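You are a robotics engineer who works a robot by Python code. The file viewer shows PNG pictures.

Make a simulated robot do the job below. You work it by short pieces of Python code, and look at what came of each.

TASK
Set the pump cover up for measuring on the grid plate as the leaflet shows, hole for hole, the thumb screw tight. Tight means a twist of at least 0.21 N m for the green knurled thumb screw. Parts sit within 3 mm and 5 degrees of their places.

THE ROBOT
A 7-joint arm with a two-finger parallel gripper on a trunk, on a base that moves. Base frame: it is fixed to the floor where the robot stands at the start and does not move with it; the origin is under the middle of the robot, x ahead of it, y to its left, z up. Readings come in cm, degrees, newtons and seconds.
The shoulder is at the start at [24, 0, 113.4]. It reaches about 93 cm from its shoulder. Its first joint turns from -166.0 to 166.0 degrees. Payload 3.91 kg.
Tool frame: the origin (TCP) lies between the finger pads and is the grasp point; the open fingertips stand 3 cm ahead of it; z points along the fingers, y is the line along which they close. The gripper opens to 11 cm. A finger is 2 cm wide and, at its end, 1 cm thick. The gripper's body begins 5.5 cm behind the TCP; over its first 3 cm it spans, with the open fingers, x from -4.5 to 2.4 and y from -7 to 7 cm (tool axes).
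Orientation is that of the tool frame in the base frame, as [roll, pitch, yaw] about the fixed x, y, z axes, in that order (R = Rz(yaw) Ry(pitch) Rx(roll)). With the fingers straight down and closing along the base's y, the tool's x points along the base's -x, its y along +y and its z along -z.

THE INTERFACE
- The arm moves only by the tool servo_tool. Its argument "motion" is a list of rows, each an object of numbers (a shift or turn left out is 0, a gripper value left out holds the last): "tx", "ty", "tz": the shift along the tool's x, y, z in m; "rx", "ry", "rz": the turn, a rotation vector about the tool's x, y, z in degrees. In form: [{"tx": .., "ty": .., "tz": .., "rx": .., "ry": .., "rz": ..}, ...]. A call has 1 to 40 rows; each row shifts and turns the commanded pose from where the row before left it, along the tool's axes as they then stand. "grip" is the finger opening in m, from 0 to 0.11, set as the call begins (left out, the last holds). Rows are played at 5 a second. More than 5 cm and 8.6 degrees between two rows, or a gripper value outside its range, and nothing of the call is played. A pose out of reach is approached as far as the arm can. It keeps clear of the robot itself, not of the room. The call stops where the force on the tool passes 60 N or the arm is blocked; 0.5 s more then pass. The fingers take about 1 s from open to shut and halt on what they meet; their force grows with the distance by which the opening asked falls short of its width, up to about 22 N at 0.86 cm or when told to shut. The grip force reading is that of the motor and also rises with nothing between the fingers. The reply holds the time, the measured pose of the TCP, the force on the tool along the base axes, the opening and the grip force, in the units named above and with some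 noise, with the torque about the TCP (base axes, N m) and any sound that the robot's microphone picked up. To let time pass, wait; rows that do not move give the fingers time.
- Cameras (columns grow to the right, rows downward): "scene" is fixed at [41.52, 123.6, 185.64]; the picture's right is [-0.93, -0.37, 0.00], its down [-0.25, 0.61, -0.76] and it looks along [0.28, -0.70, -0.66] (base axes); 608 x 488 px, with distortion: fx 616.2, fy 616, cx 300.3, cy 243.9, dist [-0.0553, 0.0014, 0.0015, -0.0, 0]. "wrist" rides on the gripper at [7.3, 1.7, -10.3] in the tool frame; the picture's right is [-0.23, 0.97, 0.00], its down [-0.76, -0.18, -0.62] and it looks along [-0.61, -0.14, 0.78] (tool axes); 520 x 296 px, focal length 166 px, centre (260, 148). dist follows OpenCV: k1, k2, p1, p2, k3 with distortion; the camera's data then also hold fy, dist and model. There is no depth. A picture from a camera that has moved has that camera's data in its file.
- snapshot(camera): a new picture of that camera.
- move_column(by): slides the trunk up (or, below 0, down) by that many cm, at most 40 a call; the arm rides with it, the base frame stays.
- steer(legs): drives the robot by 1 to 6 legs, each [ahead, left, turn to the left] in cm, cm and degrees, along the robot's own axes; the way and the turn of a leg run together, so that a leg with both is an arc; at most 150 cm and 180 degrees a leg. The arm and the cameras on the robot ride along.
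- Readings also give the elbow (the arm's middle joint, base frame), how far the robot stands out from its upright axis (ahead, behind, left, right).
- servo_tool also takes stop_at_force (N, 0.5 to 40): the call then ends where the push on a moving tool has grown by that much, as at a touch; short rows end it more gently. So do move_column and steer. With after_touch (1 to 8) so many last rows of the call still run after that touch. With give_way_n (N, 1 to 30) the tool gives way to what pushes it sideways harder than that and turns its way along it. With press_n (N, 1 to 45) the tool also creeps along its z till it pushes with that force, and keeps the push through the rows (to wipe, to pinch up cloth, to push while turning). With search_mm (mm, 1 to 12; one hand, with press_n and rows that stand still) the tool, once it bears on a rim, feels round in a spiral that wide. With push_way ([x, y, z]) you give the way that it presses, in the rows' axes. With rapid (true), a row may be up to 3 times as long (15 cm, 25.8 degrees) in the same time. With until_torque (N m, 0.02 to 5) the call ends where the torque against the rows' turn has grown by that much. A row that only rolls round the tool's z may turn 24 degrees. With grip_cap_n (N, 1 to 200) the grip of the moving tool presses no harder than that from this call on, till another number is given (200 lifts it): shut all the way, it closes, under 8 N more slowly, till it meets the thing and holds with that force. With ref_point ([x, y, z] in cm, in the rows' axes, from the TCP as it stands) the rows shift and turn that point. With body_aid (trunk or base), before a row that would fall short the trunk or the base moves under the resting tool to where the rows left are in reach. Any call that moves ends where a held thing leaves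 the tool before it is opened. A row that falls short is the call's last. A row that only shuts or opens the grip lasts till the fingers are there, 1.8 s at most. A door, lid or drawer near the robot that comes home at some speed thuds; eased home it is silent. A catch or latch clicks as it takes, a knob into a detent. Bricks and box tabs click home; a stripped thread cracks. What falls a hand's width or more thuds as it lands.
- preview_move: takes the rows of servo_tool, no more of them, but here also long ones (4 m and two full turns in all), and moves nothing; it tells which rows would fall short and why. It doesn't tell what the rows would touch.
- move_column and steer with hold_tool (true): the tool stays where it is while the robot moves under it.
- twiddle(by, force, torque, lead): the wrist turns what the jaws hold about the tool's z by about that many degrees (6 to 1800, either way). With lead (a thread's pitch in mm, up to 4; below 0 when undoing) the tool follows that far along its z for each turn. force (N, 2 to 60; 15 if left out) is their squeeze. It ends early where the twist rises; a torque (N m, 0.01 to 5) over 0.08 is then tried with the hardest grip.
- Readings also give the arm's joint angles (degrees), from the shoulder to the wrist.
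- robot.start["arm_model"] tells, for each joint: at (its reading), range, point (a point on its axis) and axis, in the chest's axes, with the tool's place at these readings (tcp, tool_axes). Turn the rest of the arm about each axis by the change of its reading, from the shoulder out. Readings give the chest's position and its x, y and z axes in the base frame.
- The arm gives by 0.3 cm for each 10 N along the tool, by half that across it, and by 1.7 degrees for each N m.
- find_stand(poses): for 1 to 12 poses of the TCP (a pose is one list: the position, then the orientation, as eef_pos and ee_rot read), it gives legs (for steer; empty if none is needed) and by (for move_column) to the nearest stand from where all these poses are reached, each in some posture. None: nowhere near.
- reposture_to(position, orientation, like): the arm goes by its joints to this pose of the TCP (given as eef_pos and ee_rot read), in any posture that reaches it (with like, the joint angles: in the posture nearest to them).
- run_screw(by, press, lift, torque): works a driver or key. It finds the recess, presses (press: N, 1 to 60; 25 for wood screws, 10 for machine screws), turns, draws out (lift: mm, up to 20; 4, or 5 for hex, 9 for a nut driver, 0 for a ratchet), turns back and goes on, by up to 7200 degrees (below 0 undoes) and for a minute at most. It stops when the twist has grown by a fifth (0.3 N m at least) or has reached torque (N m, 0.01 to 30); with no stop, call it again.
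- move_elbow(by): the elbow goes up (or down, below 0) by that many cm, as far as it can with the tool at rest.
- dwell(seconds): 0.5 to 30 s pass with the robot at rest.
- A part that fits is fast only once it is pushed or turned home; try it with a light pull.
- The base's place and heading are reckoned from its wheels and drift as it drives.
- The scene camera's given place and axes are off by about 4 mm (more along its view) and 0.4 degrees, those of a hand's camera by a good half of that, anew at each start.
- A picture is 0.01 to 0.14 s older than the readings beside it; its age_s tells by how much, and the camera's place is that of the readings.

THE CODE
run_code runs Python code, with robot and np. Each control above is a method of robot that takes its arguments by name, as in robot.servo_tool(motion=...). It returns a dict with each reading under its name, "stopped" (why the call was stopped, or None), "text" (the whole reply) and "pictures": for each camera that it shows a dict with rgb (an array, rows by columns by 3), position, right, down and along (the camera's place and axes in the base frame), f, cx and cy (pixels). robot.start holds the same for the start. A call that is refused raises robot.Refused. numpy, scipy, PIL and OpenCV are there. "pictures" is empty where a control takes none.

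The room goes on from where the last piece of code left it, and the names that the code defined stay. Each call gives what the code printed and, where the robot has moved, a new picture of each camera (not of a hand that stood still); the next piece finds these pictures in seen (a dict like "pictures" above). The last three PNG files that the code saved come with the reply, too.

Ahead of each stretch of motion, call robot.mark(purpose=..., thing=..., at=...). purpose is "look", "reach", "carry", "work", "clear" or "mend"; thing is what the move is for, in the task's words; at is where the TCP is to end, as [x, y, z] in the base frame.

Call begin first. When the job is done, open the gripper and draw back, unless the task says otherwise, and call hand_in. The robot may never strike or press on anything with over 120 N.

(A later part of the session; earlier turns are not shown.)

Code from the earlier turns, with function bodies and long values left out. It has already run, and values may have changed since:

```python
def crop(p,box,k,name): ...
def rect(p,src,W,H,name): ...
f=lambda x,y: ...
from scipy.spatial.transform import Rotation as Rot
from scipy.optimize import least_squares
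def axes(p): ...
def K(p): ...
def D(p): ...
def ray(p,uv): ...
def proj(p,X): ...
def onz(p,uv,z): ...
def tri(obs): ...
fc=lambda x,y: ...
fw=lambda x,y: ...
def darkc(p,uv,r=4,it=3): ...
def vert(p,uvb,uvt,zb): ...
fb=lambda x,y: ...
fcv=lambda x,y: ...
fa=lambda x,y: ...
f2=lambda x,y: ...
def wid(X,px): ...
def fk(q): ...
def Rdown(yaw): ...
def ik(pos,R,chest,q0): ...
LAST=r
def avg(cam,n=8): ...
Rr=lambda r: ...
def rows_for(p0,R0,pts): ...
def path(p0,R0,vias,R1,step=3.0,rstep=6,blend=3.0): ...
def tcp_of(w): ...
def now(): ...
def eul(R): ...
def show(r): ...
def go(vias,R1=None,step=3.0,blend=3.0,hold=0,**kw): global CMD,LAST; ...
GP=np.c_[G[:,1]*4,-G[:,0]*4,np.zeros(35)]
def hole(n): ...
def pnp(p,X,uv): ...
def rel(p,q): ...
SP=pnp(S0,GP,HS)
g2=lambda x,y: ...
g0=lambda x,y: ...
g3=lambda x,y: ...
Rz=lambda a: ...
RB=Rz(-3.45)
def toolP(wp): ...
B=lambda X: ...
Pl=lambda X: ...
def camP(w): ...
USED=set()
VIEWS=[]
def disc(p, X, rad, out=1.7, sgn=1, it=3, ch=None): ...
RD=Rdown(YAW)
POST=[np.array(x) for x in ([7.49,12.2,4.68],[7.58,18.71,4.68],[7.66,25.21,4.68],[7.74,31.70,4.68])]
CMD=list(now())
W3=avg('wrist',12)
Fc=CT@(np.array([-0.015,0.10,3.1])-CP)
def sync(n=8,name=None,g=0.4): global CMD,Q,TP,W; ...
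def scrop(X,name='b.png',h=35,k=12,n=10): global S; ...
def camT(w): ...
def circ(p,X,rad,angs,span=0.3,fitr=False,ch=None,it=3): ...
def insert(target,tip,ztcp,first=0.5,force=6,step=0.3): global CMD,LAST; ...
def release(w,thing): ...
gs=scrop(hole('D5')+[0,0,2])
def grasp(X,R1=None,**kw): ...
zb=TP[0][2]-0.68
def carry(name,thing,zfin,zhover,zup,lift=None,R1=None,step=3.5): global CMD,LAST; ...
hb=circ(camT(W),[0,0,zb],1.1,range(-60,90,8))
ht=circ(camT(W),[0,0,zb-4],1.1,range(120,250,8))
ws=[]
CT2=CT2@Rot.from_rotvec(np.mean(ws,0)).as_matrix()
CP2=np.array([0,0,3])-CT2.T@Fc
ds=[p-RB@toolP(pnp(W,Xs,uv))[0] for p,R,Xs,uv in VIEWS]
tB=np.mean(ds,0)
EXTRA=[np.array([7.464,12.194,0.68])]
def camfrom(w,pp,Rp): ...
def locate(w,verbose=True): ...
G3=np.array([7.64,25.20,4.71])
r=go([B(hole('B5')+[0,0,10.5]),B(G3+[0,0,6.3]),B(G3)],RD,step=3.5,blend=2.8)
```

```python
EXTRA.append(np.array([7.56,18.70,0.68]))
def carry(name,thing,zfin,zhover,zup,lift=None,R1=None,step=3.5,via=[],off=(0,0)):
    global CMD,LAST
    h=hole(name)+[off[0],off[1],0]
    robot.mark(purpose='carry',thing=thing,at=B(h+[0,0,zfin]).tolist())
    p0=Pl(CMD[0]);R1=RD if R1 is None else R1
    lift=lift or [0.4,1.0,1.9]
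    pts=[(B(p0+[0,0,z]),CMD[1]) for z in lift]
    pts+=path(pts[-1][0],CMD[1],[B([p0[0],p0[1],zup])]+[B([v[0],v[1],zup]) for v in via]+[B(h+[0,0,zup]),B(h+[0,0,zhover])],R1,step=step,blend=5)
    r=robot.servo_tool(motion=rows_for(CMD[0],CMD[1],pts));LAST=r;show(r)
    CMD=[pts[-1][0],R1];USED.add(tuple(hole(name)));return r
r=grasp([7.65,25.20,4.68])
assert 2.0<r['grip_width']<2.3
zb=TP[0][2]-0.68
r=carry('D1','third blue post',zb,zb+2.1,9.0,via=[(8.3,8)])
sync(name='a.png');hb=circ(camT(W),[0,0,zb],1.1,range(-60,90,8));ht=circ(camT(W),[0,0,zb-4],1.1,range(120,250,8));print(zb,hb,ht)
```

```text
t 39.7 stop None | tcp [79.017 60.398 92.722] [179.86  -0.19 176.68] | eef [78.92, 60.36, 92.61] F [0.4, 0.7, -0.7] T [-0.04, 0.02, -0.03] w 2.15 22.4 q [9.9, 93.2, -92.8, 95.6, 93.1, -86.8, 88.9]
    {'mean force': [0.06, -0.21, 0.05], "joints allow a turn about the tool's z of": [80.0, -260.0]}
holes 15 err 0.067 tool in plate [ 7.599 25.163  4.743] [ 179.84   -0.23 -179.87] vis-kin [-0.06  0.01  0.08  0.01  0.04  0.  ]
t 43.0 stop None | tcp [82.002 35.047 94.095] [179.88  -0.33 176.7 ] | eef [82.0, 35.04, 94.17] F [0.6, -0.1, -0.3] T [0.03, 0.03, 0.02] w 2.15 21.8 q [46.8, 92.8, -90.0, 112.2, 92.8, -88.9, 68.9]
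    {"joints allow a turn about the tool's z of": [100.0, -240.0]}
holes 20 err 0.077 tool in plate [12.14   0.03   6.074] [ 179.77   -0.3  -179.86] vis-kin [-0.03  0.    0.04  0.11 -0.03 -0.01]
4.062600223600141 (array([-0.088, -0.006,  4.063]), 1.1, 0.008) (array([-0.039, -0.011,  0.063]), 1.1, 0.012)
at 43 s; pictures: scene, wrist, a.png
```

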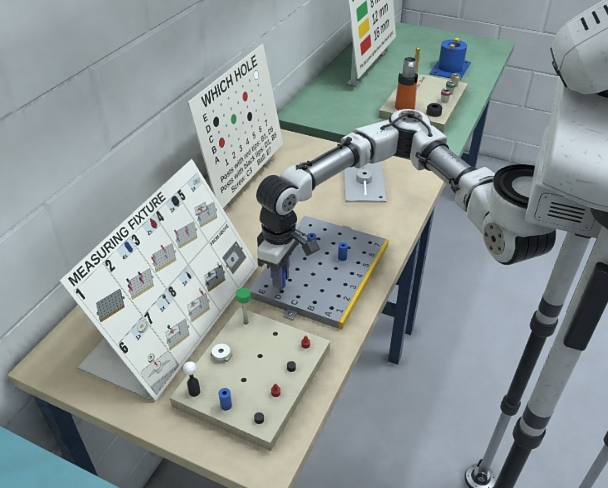

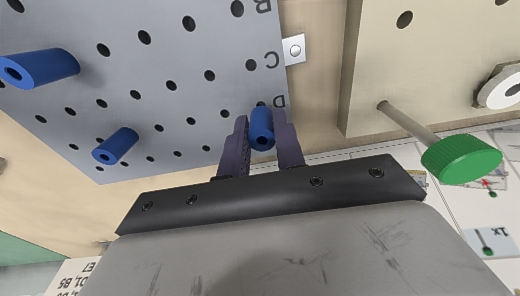

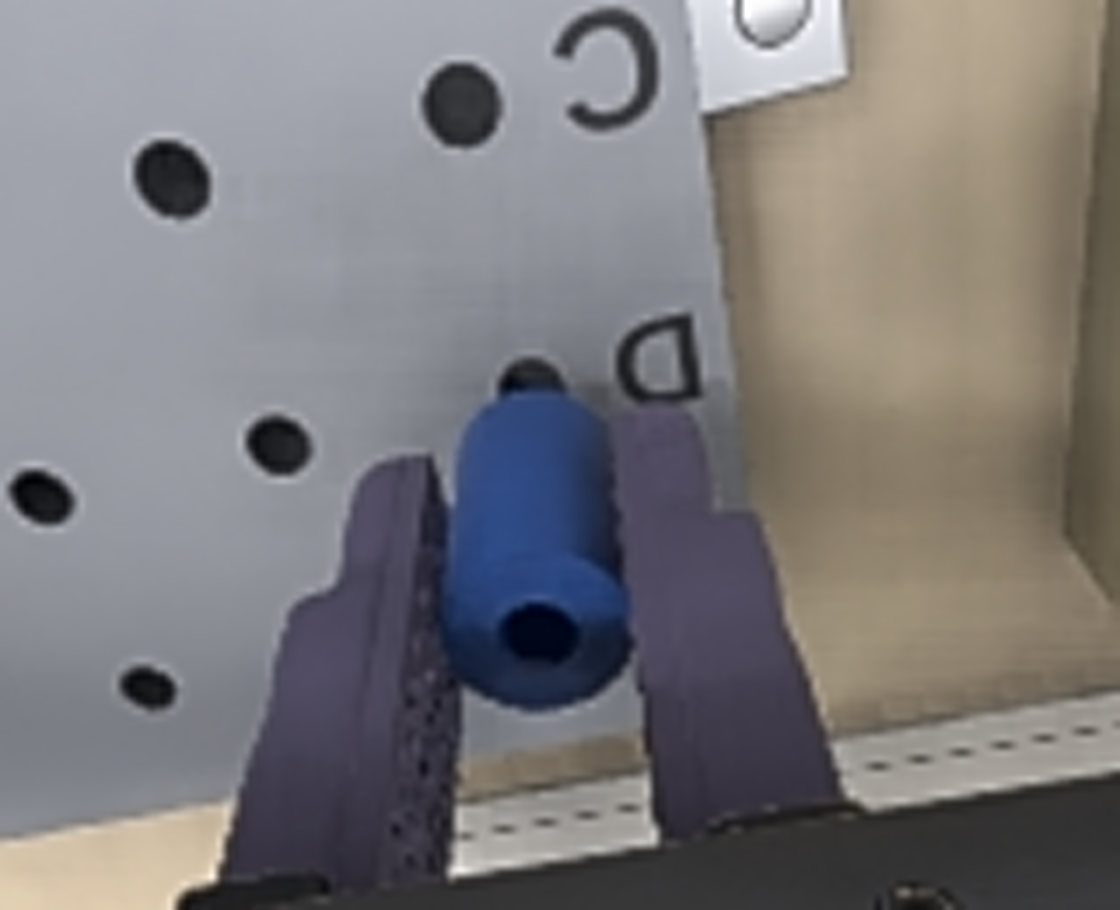

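```python
WS1,QS1=W,Q
r=insert(hole('D1'),[-.09,-.005,zb+1.2],zb-0.25,first=0.35,force=10)
sync();print(circ(camT(W),[0,0,zb],1.1,range(-60,90,8)))
```

```text
tip [12.203  0.046  0.811] corr [-0.203 -0.046]
t 45.4 stop stopped in row 10: the force on the tool changed by as much as was asked; the commanded pose now lies on the row's line, as far along as the tool got | tcp [81.716 34.939 92.125] [179.92  -0.18 176.62] | eef [81.8, 35.11, 92.14] F [-0.6, 0.9, -0.3] T [-0.01, 0.0, -0.02] w 2.15 22.2 q [46.9, 92.3, -92.2, 112.7, 91.5, -87.0, 69.2]
    {'mean force': [0.24, 1.24, 8.55], "joints allow a turn about the tool's z of": [100.0, -240.0], 'stopped in row 10': "the force on the tool changed by as much as was asked; the commanded pose now lies on the row's line, as far along as the tool got"}
holes 18 err 0.096 tool in plate [11.917  0.015  4.149] [ 179.76   -0.22 -179.87] vis-kin [0.03 0.12 0.09 0.16 0.04 0.06]
(array([-0.095, -0.023,  4.063]), 1.1, 0.001)
at 45 s; pictures: scene, wrist
```

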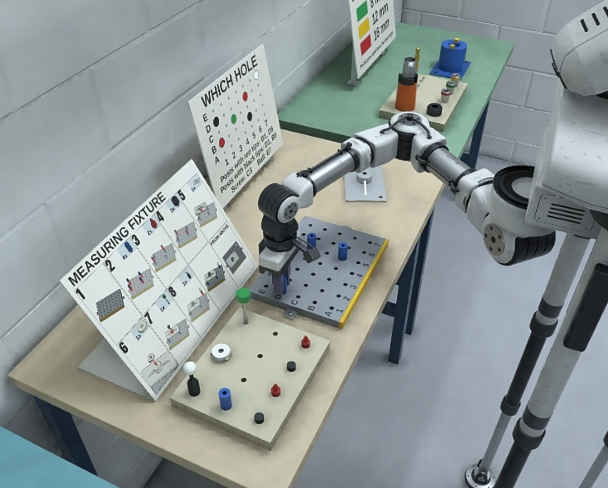

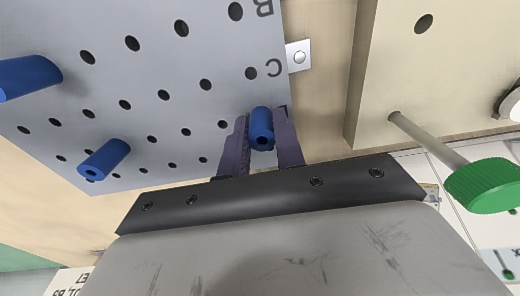

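```python
release(0.042,'third blue post');sync()
G4=np.array([7.75,31.70,4.71])
robot.mark(purpose='reach',thing='fourth blue post',at=B(G4).tolist())
r=go([B(hole('D1')+[0,0,10.8]),B([8,6,11]),B(G4+[0,0,6.3]),B(G4)],RD,step=3.5,blend=2.8)
sync(name='a.png');print(circ(Q,POST[3],1.1,range(-70,70,8)),circ(Q,POST[3],0.43,range(0,360,15),span=.2),circ(Q,POST[3]-[0,0,4],1.1,range(110,240,8)))
print('hole3',circ(Q,[7.66,25.2,0.68],0.52,range(0,360,15),fitr=True))
```

```text
t 46.2 stop None | tcp [81.857 35.007 92.151] [179.87  -0.12 176.62] | eef [81.81, 35.05, 92.1] F [-1.0, 0.2, -0.5] T [0.02, 0.02, -0.02] w 4.24 0.0 q [46.9, 92.2, -92.3, 112.7, 91.4, -87.0, 69.2]
    {'mean force': [-0.02, 0.19, 0.79], "joints allow a turn about the tool's z of": [100.0, -240.0]}
holes 16 err 0.094 tool in plate [11.915  0.01   4.036] [ 179.78   -0.22 -179.88] vis-kin [-0.11  0.03 -0.05  0.09  0.1   0.06]
t 50.1 stop None | tcp [79.549 66.976 92.754] [179.92  -0.1  176.61] | eef [79.58, 67.0, 92.83] F [-0.5, 0.8, -0.2] T [0.01, 0.0, -0.04] w 4.24 0.1 q [-0.8, 93.8, -94.2, 83.7, 94.5, -86.2, 87.7]
    {"joints allow a turn about the tool's z of": [80.0, -260.0]}
holes 5 err 0.067 tool in plate [ 7.792 31.765  4.755] [ 179.81   -0.22 -179.79] vis-kin [-0.01  0.02  0.06  0.11  0.11  0.15]
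(array([ 7.732, 31.68 ,  4.68 ]), 1.1, 0.004) (array([ 7.73 , 31.694,  4.68 ]), 0.43, 0.011) (array([ 7.765, 31.674,  0.68 ]), 1.1, 0.0)
hole3 (array([ 7.646, 25.177,  0.68 ]), 0.531, 0.006)
at 50 s; pictures: scene, wrist, a.png
```

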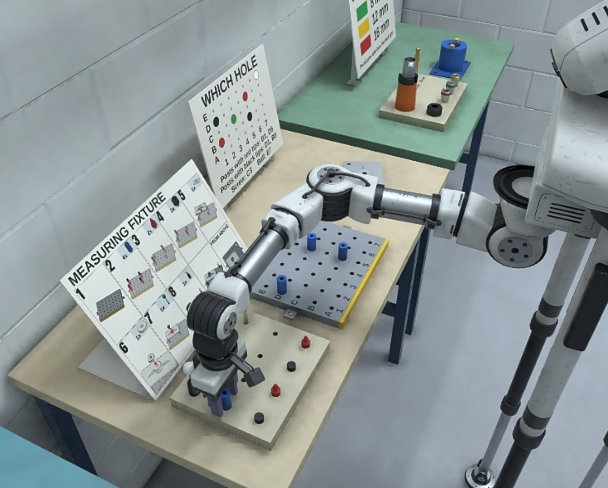

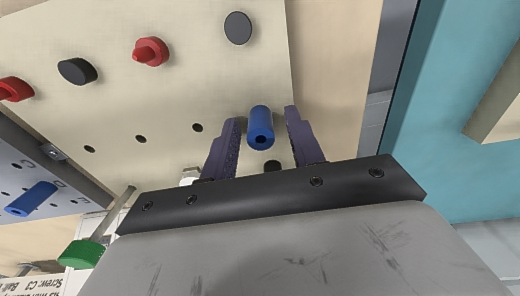

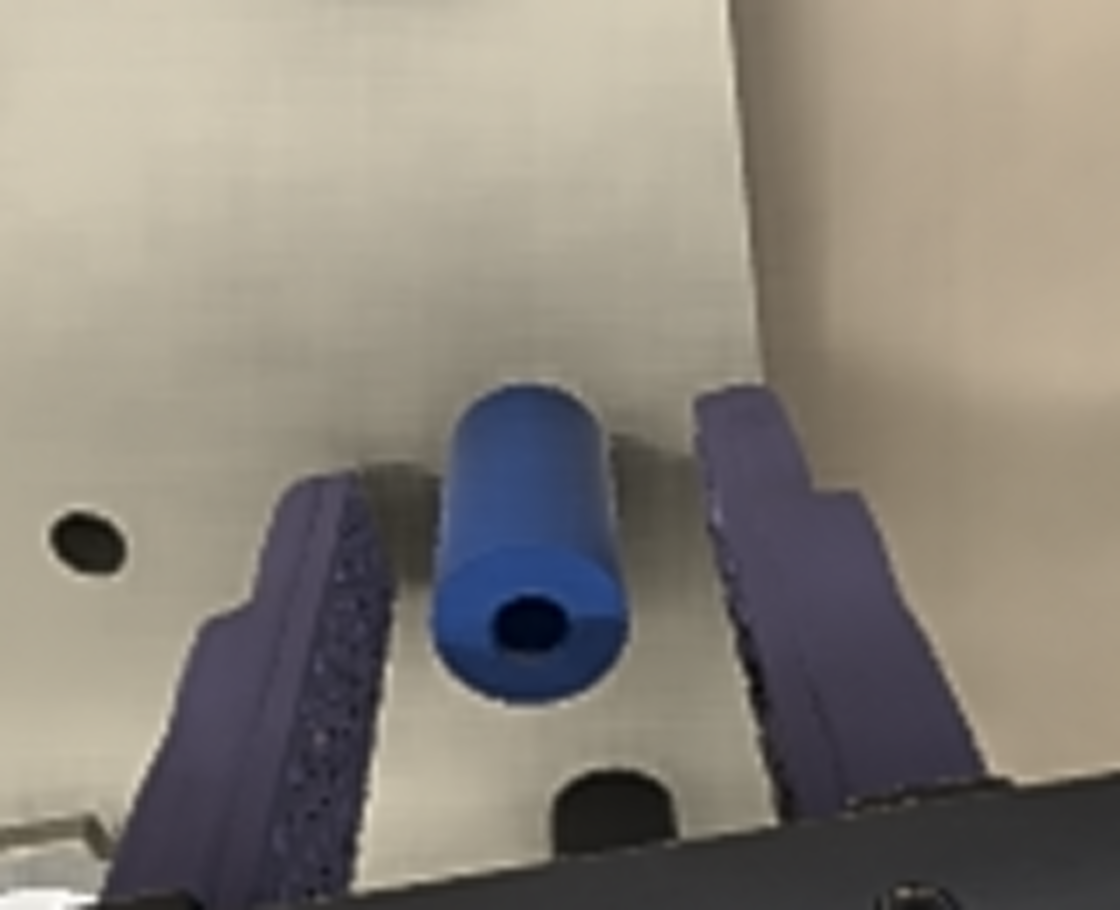

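```python
EXTRA.append(np.array([7.655,25.19,0.68]))
WT1,QT1=W,Q
r=grasp([7.75,31.69,4.74])
assert 2.0<r['grip_width']<2.3
zb=TP[0][2]-0.68
r=carry('B1','fourth blue post',zb,zb+2.1,9.0)
sync(name='a.png');hb=circ(camT(W),[0,0,zb],1.1,range(-60,90,8));ht=circ(camT(W),[0,0,zb-4],1.1,range(120,250,8));print(zb,hb,ht)
Q3=locate(W3)
print('r1',circ(Q3,[0.47,12.33,1.88],0.9,range(0,360,10),fitr=True),'k2',circ(QT1,[0.75,31.8,1.88],0.9,range(0,360,10),fitr=True))
```

```text
t 51.6 stop None | tcp [79.561 66.976 92.86 ] [179.95  -0.23 176.72] | eef [79.58, 66.89, 92.83] F [0.6, -0.1, 0.0] T [0.0, 0.01, 0.01] w 2.16 21.4 q [-0.7, 93.8, -94.1, 83.8, 94.5, -86.2, 87.7]
    {'mean force': [-0.2, -0.37, -0.13], "joints allow a turn about the tool's z of": [80.0, -260.0]}
holes 6 err 0.044 tool in plate [ 7.812 31.713  4.791] [ 179.8    -0.25 -179.8 ] vis-kin [ 0.   -0.04 -0.    0.15  0.02  0.03]
t 55.4 stop None | tcp [73.879 35.533 94.084] [-179.81    0.07  176.66] | eef [73.81, 35.48, 94.19] F [0.2, 0.2, -0.4] T [0.0, 0.01, -0.01] w 2.16 22.0 q [51.8, 94.7, -90.0, 128.0, 93.6, -87.2, 79.5]
    {"joints allow a turn about the tool's z of": [90.0, -250.0]}
holes 20 err 0.081 tool in plate [ 3.931 -0.019  6.117] [-179.95    0.05 -179.83] vis-kin [-0.1  -0.04  0.1   0.14  0.02  0.06]
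4.111265516103455 (array([ 0.072, -0.005,  4.111]), 1.1, 0.011) (array([ 0.086, -0.024,  0.111]), 1.1, 0.002)
holes 26 err 0.050 tool in plate [ 7.406 12.31   8.601] [179.83  -0.02 179.8 ] vis-kin [ 0.12  0.06  0.02  0.08  0.08 -0.02]
r1 (array([ 0.477, 12.318,  1.88 ]), 0.9, 0.001) k2 (array([ 0.758, 31.796,  1.88 ]), 0.899, 0.009)
at 55 s; pictures: scene, wrist, a.png
```

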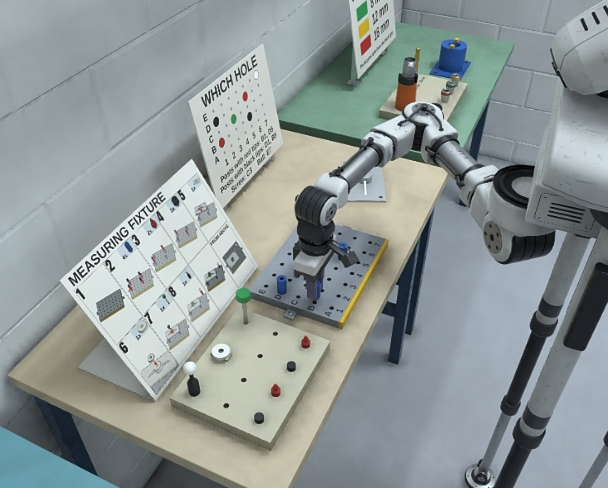

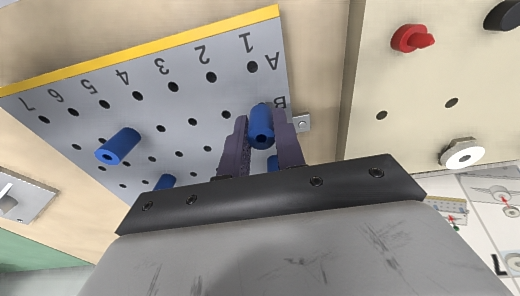

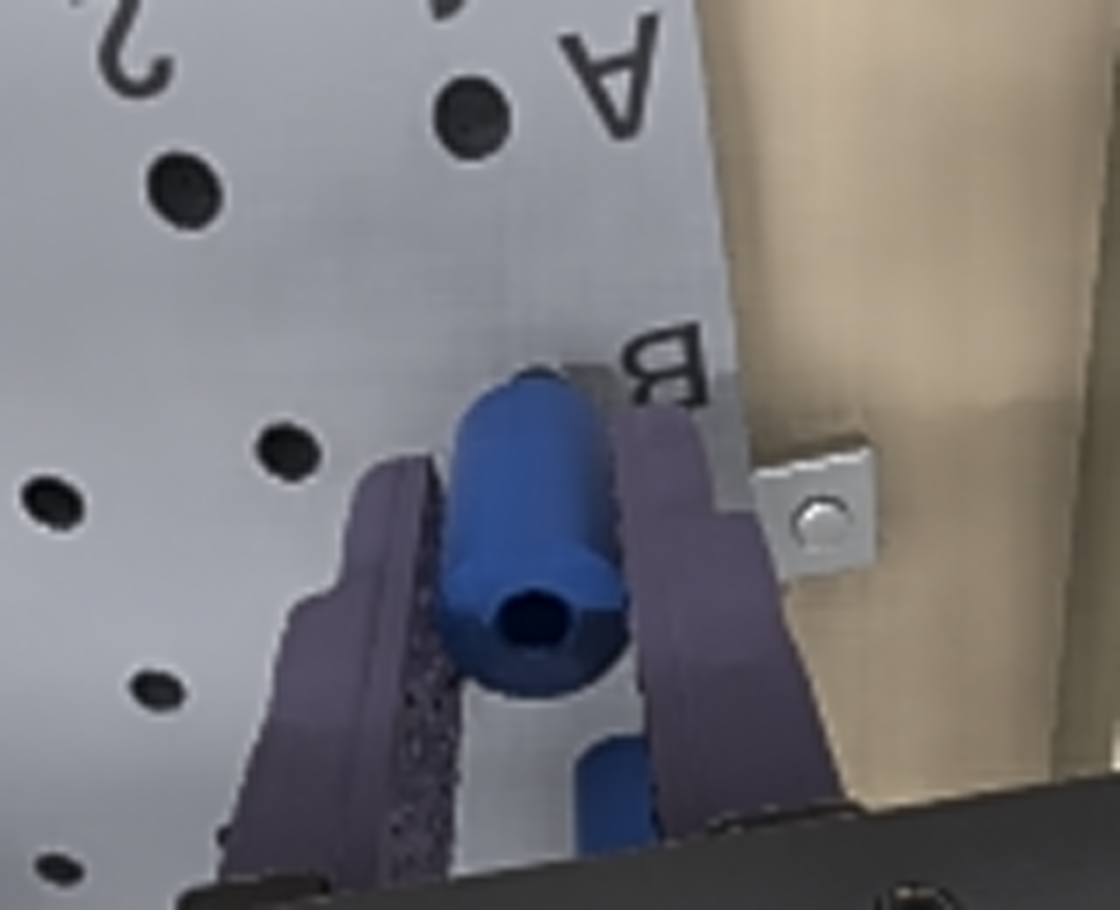

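```python
WB1,QB1=W,Q
r=insert(hole('B1'),[.07,-.005,zb+1.2],zb-0.2,first=0.35,force=10)
sync();print(circ(camT(W),[0,0,zb],1.1,range(-60,90,8)))
crop(WB1,(380,0,520,200),6,'a.png')
```

```text
tip [ 3.866 -0.029  0.806] corr [0.134 0.029]
t 57.6 stop None | tcp [73.833 35.59  92.265] [-179.9     0.25  176.69] | eef [73.93, 35.5, 92.14] F [1.0, -0.4, 3.4] T [0.01, -0.02, 0.0] w 2.16 22.1 q [51.5, 93.2, -92.6, 127.7, 90.8, -86.1, 79.6]
    {'mean force': [1.35, -0.33, 4.38], "joints allow a turn about the tool's z of": [90.0, -250.0]}
holes 18 err 0.092 tool in plate [4.036 0.035 4.16 ] [ 179.98    0.12 -179.85] vis-kin [ 0.05 -0.04 -0.04  0.12  0.13  0.02]
(array([ 0.064, -0.023,  4.111]), 1.1, 0.011)
at 58 s; pictures: scene, wrist, a.png
```

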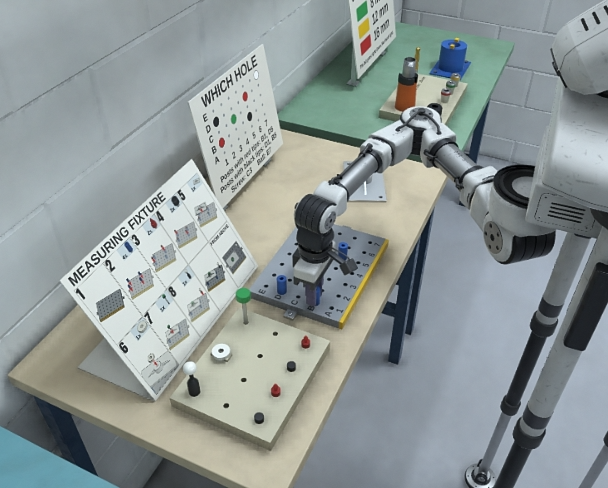

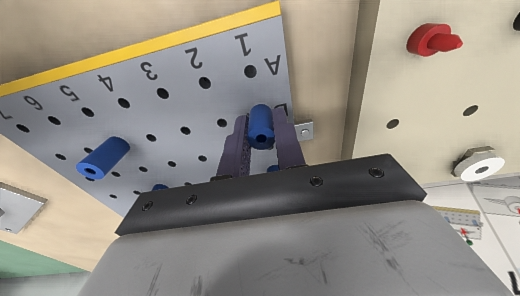

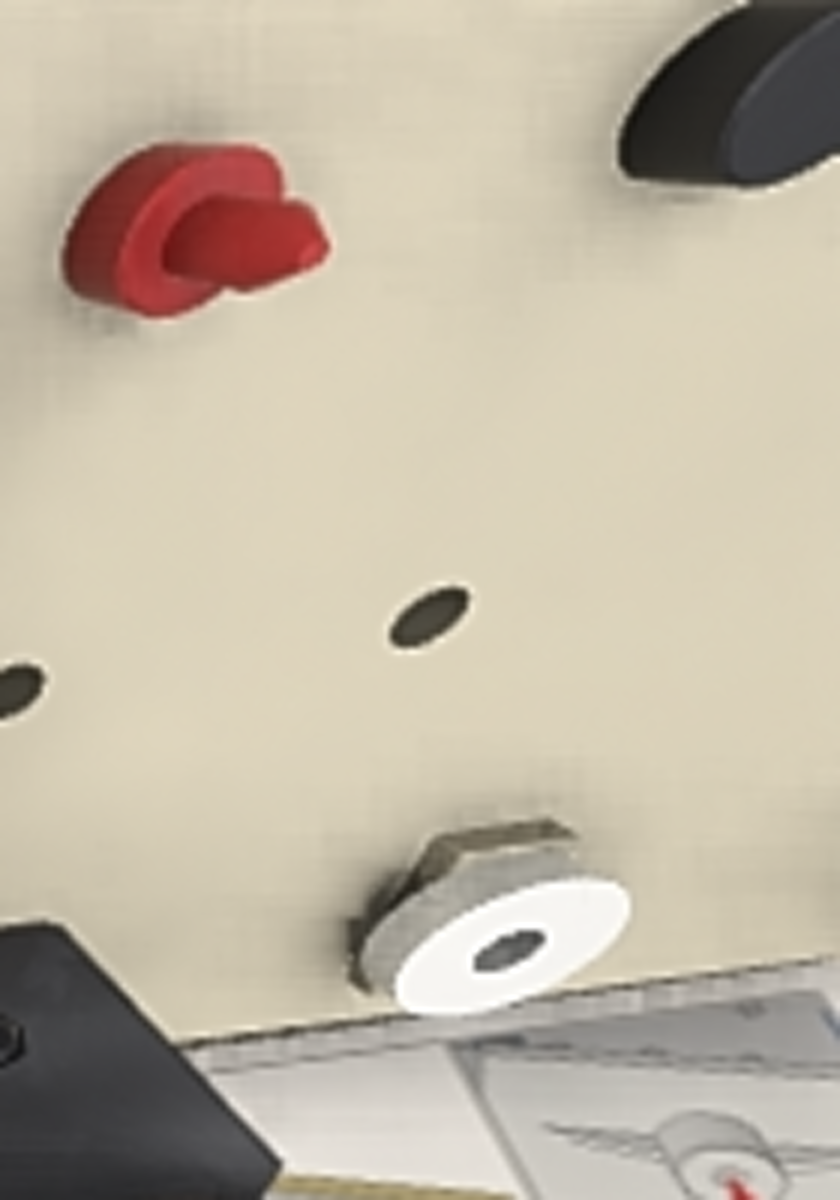

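```python
release(0.04,'fourth blue post');sync()
EXTRA.append(np.array([7.75,31.69,0.68]))
R1=np.array([0.477,12.318,1.88])
robot.mark(purpose='reach',thing='first red tip',at=B([R1[0],R1[1],3.92]).tolist())
r=go([B(hole('B1')+[0,0,10]),B([R1[0],R1[1],9.6]),B([R1[0],R1[1],4.05])],RD,step=2.5,blend=2.5)
sync(name='a.png');print(circ(Q,R1,0.9,list(range(-110,-50,8))+list(range(30,90,8))),circ(Q,R1-[0,0,1.2],0.9,range(110,260,8)))
```

```text
t 59.0 stop None | tcp [73.835 35.6   92.261] [-179.83    0.21  176.7 ] | eef [73.93, 35.51, 92.14] F [0.2, 0.2, -0.2] T [0.03, -0.01, 0.0] w 4.03 0.0 q [51.4, 93.2, -92.5, 127.7, 90.8, -86.2, 79.6]
    {'mean force': [0.1, -0.18, 0.34], "joints allow a turn about the tool's z of": [90.0, -250.0]}
holes 17 err 0.095 tool in plate [4.029 0.046 4.16 ] [-179.95    0.1  -179.84] vis-kin [ 0.05 -0.04 -0.04  0.12  0.11  0.01]
t 61.9 stop None | tcp [71.093 48.08  91.878] [179.79  -0.04 176.13] | eef [71.13, 48.0, 91.84] F [0.5, 0.1, 0.6] T [-0.04, 0.04, 0.0] w 4.03 0.0 q [30.9, 94.1, -93.8, 123.9, 91.4, -84.4, 96.7]
    {"joints allow a turn about the tool's z of": [70.0, -260.0]}
holes 15 err 0.080 tool in plate [ 0.483 12.374  3.799] [179.83  -0.09 179.61] vis-kin [-0.01 -0.   -0.02 -0.04  0.05  0.03]
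(array([ 0.359, 12.331,  1.88 ]), 0.9, 0.013) (array([ 0.484, 12.306,  0.68 ]), 0.9, 0.01)
at 62 s; pictures: scene, wrist, a.png
```

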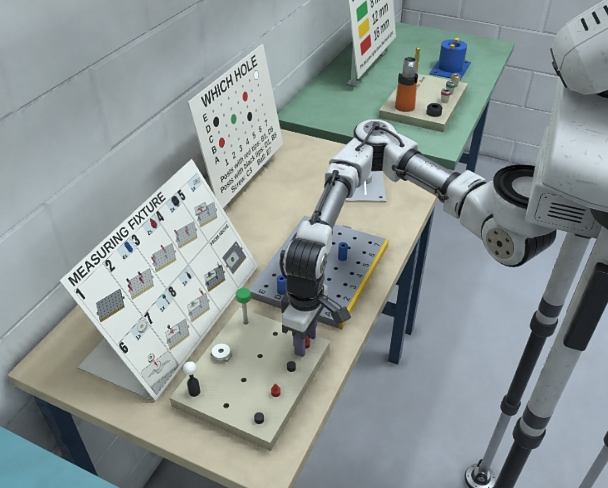

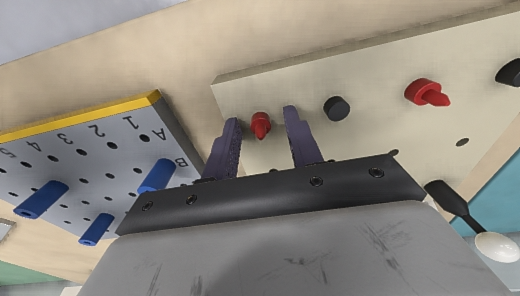

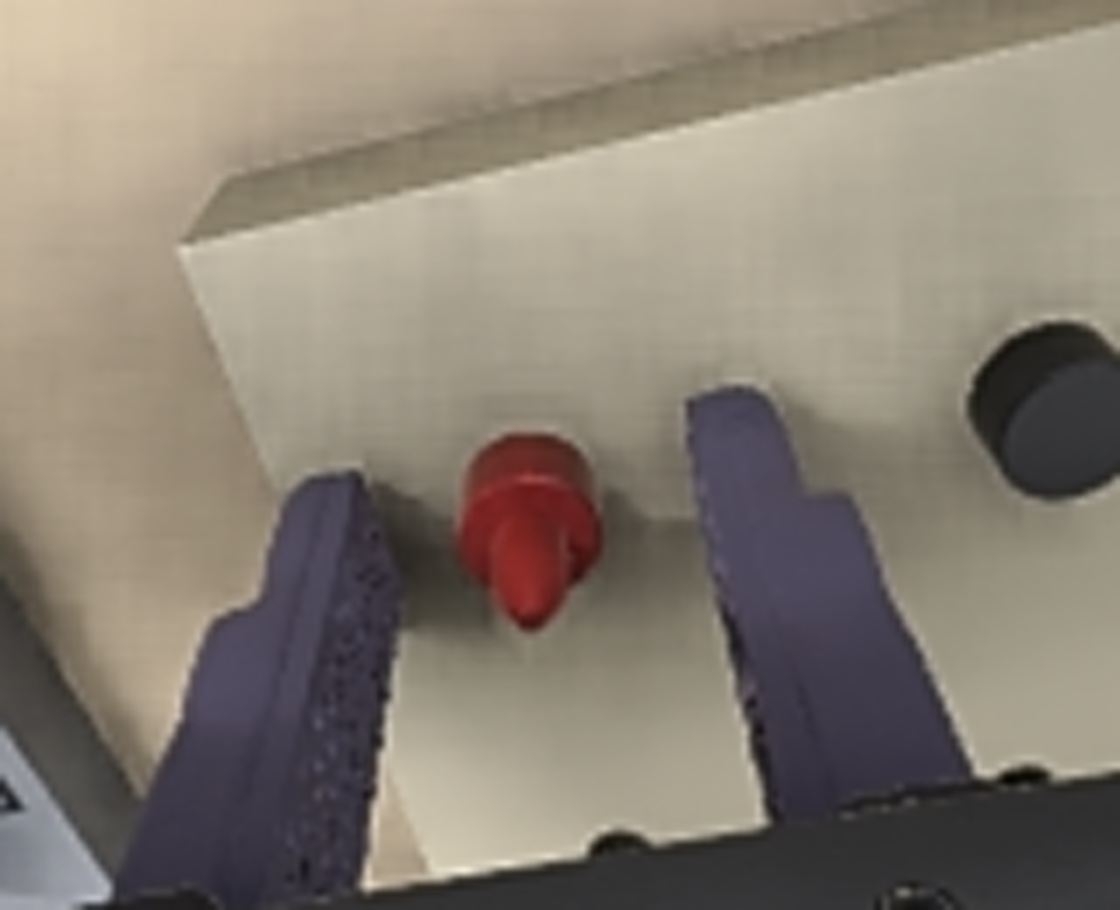

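```python
for z in (1.58,1.68,1.78,1.88):
    print(z,circ(Q,[0.66,25.31,z],0.9,range(0,360,10),span=.15),circ(Q,[0.57,18.81,z],0.9,range(0,360,10),span=.2),circ(QB1,[0.477,12.318,z],0.9,range(0,360,10),span=.2))
r=grasp([0.48,12.315,3.86])
assert 1.6<r['grip_width']<1.9
zb=TP[0][2]-0.68
r=carry('D5','first red tip',zb+4,zb+4+2.1,zb+4+4.5,lift=[0.4,1.0,1.9,3.2,4.8])
sync(name='a.png');hb=circ(camT(W),[0,0,zb],0.9,range(-50,80,8),span=.2);print(zb,hb)
print('post',circ(Q,hole('D5')+[0,0,4],1.1,range(110,240,8),span=.2),circ(Q,hole('D5'),1.1,range(110,240,8),span=.2));gs=scrop(TP[0]-[0,0,4])
```

```text
1.58 (array([ 0.807, 25.499,  1.58 ]), 0.9, 0.007) (array([ 0.708, 18.887,  1.58 ]), 0.9, 0.007) (array([ 0.524, 12.463,  1.58 ]), 0.9, 0.01)
1.68 (array([ 0.747, 25.406,  1.68 ]), 0.9, 0.007) (array([ 0.642, 18.842,  1.68 ]), 0.9, 0.009) (array([ 0.496, 12.386,  1.68 ]), 0.9, 0.008)
1.78 (array([ 0.688, 25.315,  1.78 ]), 0.9, 0.006) (array([ 0.575, 18.797,  1.78 ]), 0.9, 0.009) (array([ 0.47 , 12.311,  1.78 ]), 0.9, 0.008)
1.88 (array([ 0.628, 25.222,  1.88 ]), 0.9, 0.008) (array([ 0.507, 18.753,  1.88 ]), 0.9, 0.013) (array([ 0.441, 12.236,  1.88 ]), 0.9, 0.01)
t 63.4 stop None | tcp [71.113 47.962 91.895] [179.92  -0.1  176.17] | eef [71.05, 47.88, 91.81] F [0.0, 0.7, -0.2] T [0.02, 0.0, 0.01] w 1.66 22.3 q [31.1, 94.1, -93.7, 124.0, 91.4, -84.5, 96.6]
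    {'mean force': [-0.18, -0.03, -0.08], "joints allow a turn about the tool's z of": [70.0, -260.0]}
holes 15 err 0.079 tool in plate [ 0.47  12.274  3.823] [179.84  -0.11 179.63] vis-kin [-0.05  0.01 -0.01  0.08  0.01  0.01]
t 67.5 stop None | tcp [80.709 18.828 97.391] [-179.82    0.12  176.14] | eef [80.71, 18.86, 97.34] F [-0.5, -1.4, -0.5] T [0.04, 0.01, 0.0] w 1.66 21.4 q [68.2, 93.0, -85.1, 114.1, 94.5, -93.3, 50.1]
    {"joints allow a turn about the tool's z of": [120.0, -220.0]}
holes 18 err 0.058 tool in plate [ 11.9   -16.164   9.223] [-179.77    0.18  179.6 ] vis-kin [ 0.05  0.08 -0.1  -0.05 -0.06  0.01]
3.1431694658456872 (array([0.052, 0.002, 3.143]), 0.9, 0.01)
post (array([ 12.027, -16.011,   4.   ]), 1.1, 0.008) (array([ 12.04 , -16.018,   0.   ]), 1.1, 0.009)
at 67 s; pictures: scene, wrist, a.png, b.png
```

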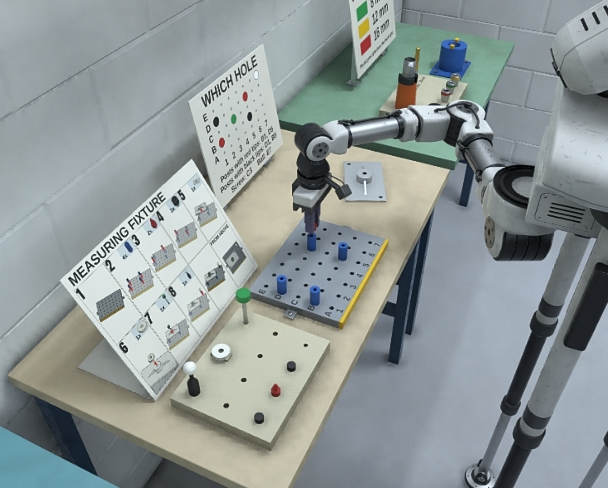

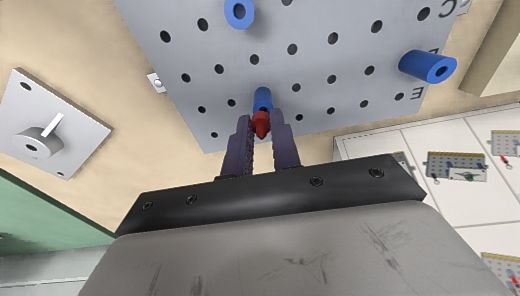

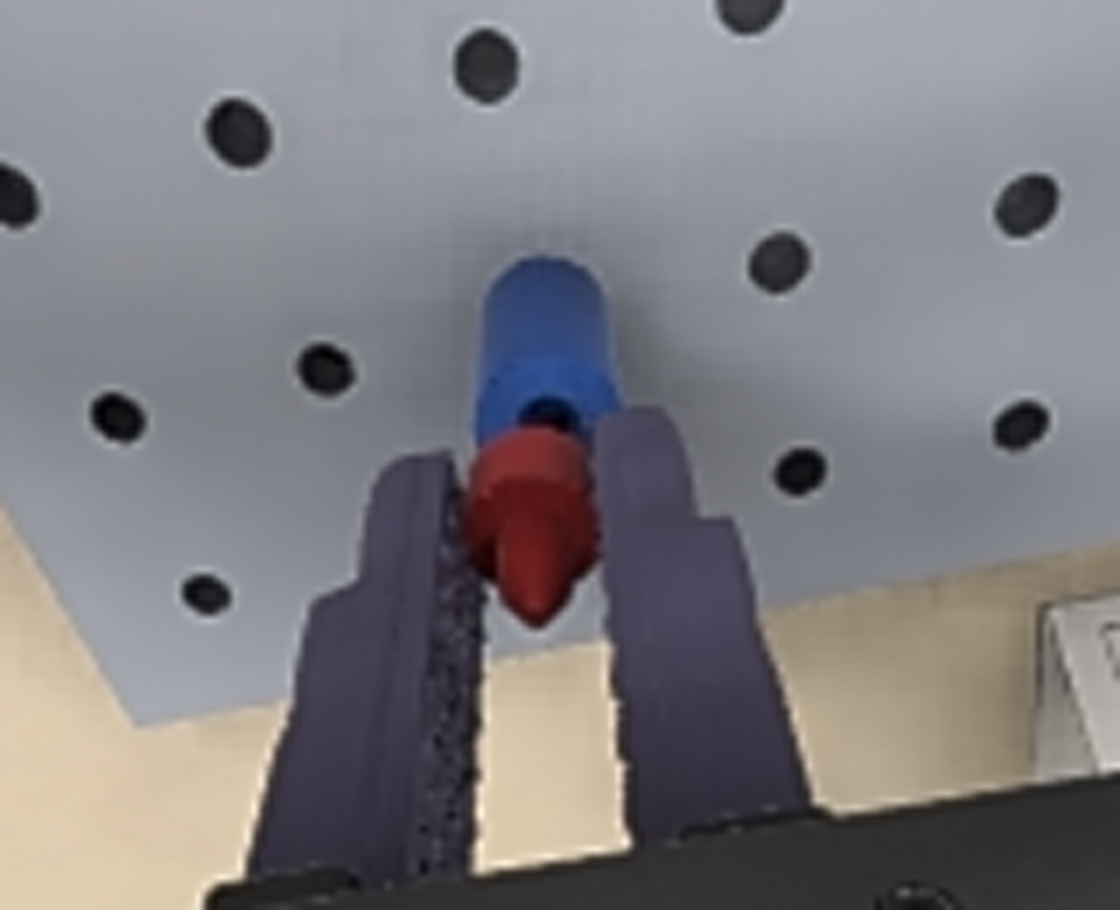

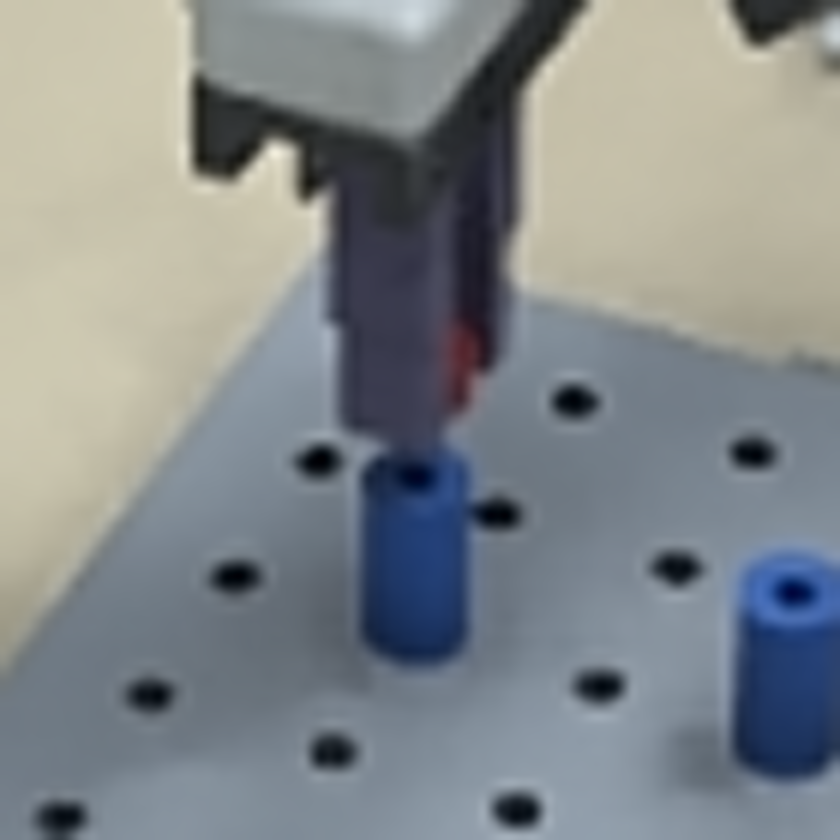

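```python
WC3,QC3=W,Q
r=insert([12.02,-16.01],[.045,0,zb+1.2],zb+4-0.15,first=0.35,force=8)
sync(name='a.png');print(circ(camT(W),[0,0,zb],0.9,range(-50,80,8),span=.2))
crop(WC3,(330,120,520,296),6,'b.png')
```

```text
tip [ 11.869 -16.181   4.88 ] corr [0.151 0.171]
t 69.6 stop None | tcp [81.078 19.011 95.254] [-179.9     0.08  176.27] | eef [81.03, 19.1, 95.13] F [0.6, -0.1, 2.7] T [0.0, 0.04, 0.01] w 1.66 22.3 q [67.7, 92.4, -87.6, 114.0, 93.0, -91.4, 50.3]
    {'mean force': [-0.72, -0.17, 1.76], "joints allow a turn about the tool's z of": [120.0, -220.0]}
holes 18 err 0.080 tool in plate [ 12.071 -15.955   7.149] [-179.78    0.1   179.6 ] vis-kin [-0.14  0.08 -0.04 -0.12 -0.02 -0.13]
(array([ 0.198, -0.147,  3.143]), 0.9, 0.03)
at 70 s; pictures: scene, wrist, a.png, b.png
```

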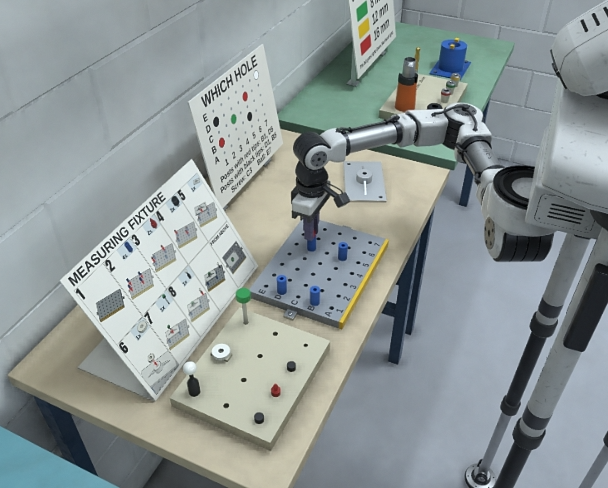

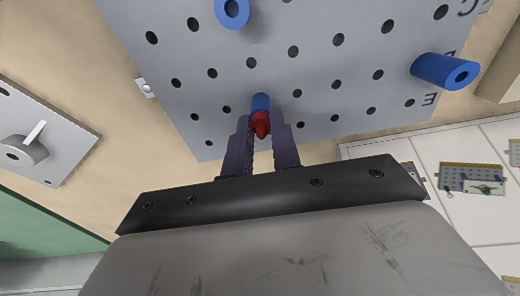

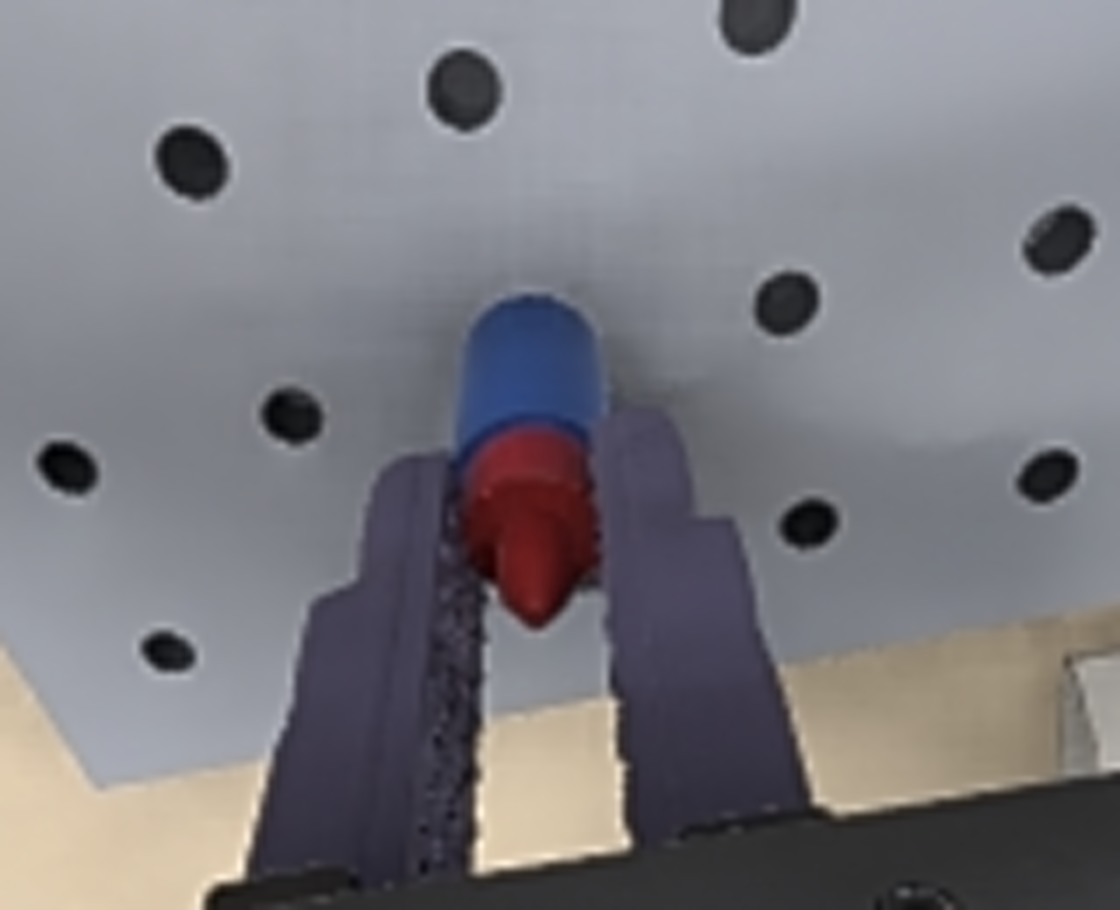

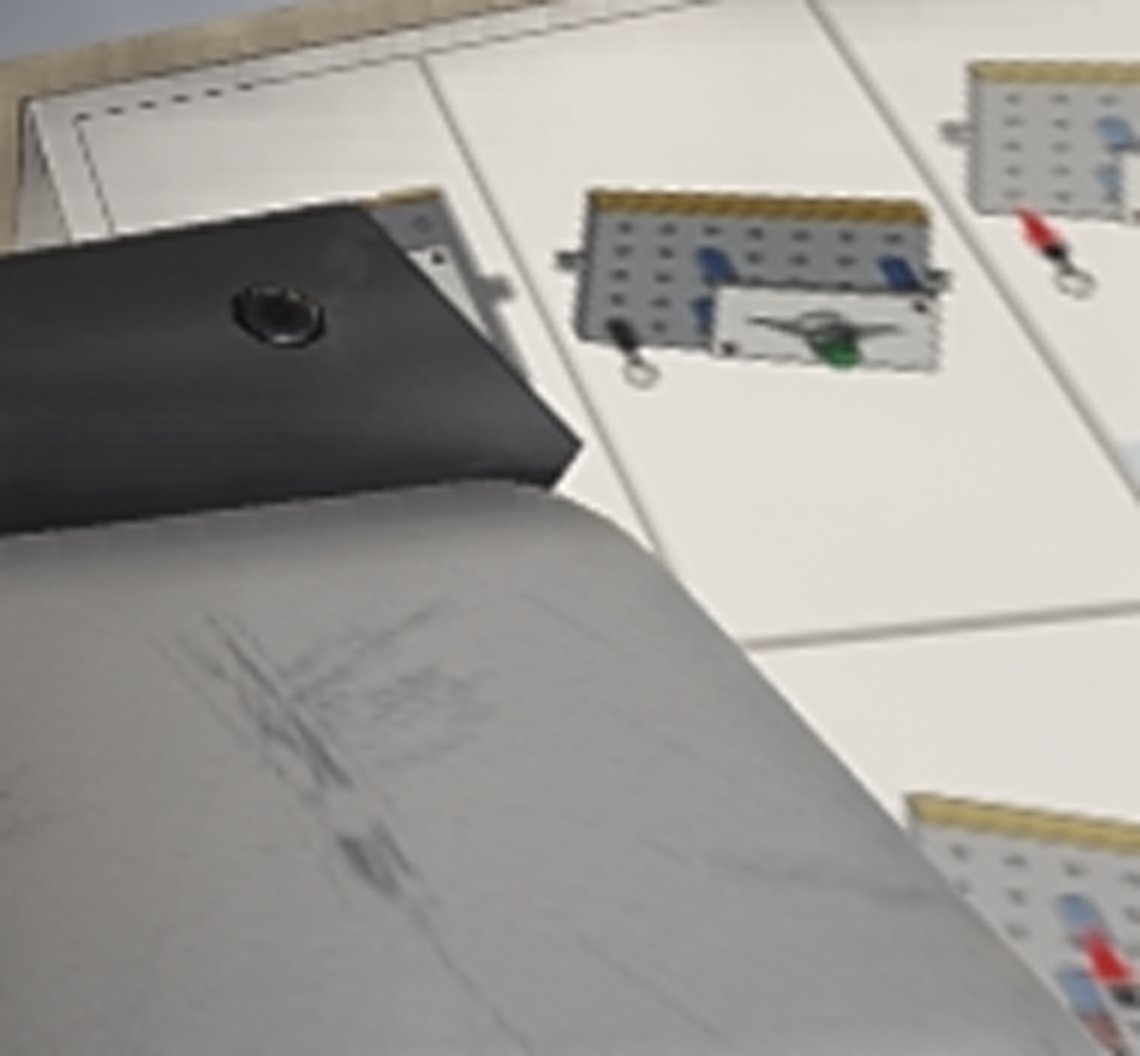

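```python
fz=r['mean force'][2]
release(0.038,'first red tip');sync();CMD[0]=CMD[0]-[0,0,0.03*fz]
R2=np.array([0.667,25.31,1.75])
robot.mark(purpose='reach',thing='second red tip',at=B([R2[0],R2[1],3.86]).tolist())
r=go([B(hole('D5')+[0,0,13.3]),B([R2[0],R2[1],10.5]),B([R2[0],R2[1],4.05])],RD,step=3.5,blend=2.8)
sync(name='a.png');print(circ(Q,R2-[0,0,1.07],0.9,range(110,260,8)))
print(circ(Q,[0.477,12.315,0.68],0.48,range(0,360,15),fitr=True));gs=scrop(hole('D5')+[0,0,2])
```

```text
t 70.4 stop None | tcp [80.975 19.101 95.114] [-179.84   -0.    176.12] | eef [81.0, 19.04, 95.11] F [-0.4, 0.5, -0.3] T [-0.01, -0.02, 0.02] w 3.75 0.0 q [67.8, 92.3, -87.7, 114.0, 92.9, -91.3, 50.1]
    {'mean force': [-0.45, 0.18, 1.32], "joints allow a turn about the tool's z of": [120.0, -220.0]}
holes 16 err 0.069 tool in plate [ 12.125 -16.049   7.029] [-179.81    0.03  179.59] vis-kin [ 0.02 -0.1  -0.02 -0.03 -0.03  0.02]
t 74.8 stop None | tcp [71.954 61.139 92.164] [-179.96   -0.13  176.64] | eef [71.99, 61.06, 92.14] F [0.0, 0.2, -0.4] T [0.0, -0.02, 0.02] w 3.75 0.0 q [9.5, 94.6, -94.5, 106.4, 93.3, -84.3, 100.0]
    {"joints allow a turn about the tool's z of": [70.0, -270.0]}
holes 12 err 0.074 tool in plate [ 0.591 25.515  4.168] [ 179.88   -0.21 -179.85] vis-kin [0.02 0.05 0.07 0.16 0.08 0.06]
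(array([ 0.649, 25.347,  0.68 ]), 0.9, 0.013)
(array([ 0.436, 12.349,  0.68 ]), 0.424, 0.004)
at 75 s; pictures: scene, wrist, a.png, b.png
```

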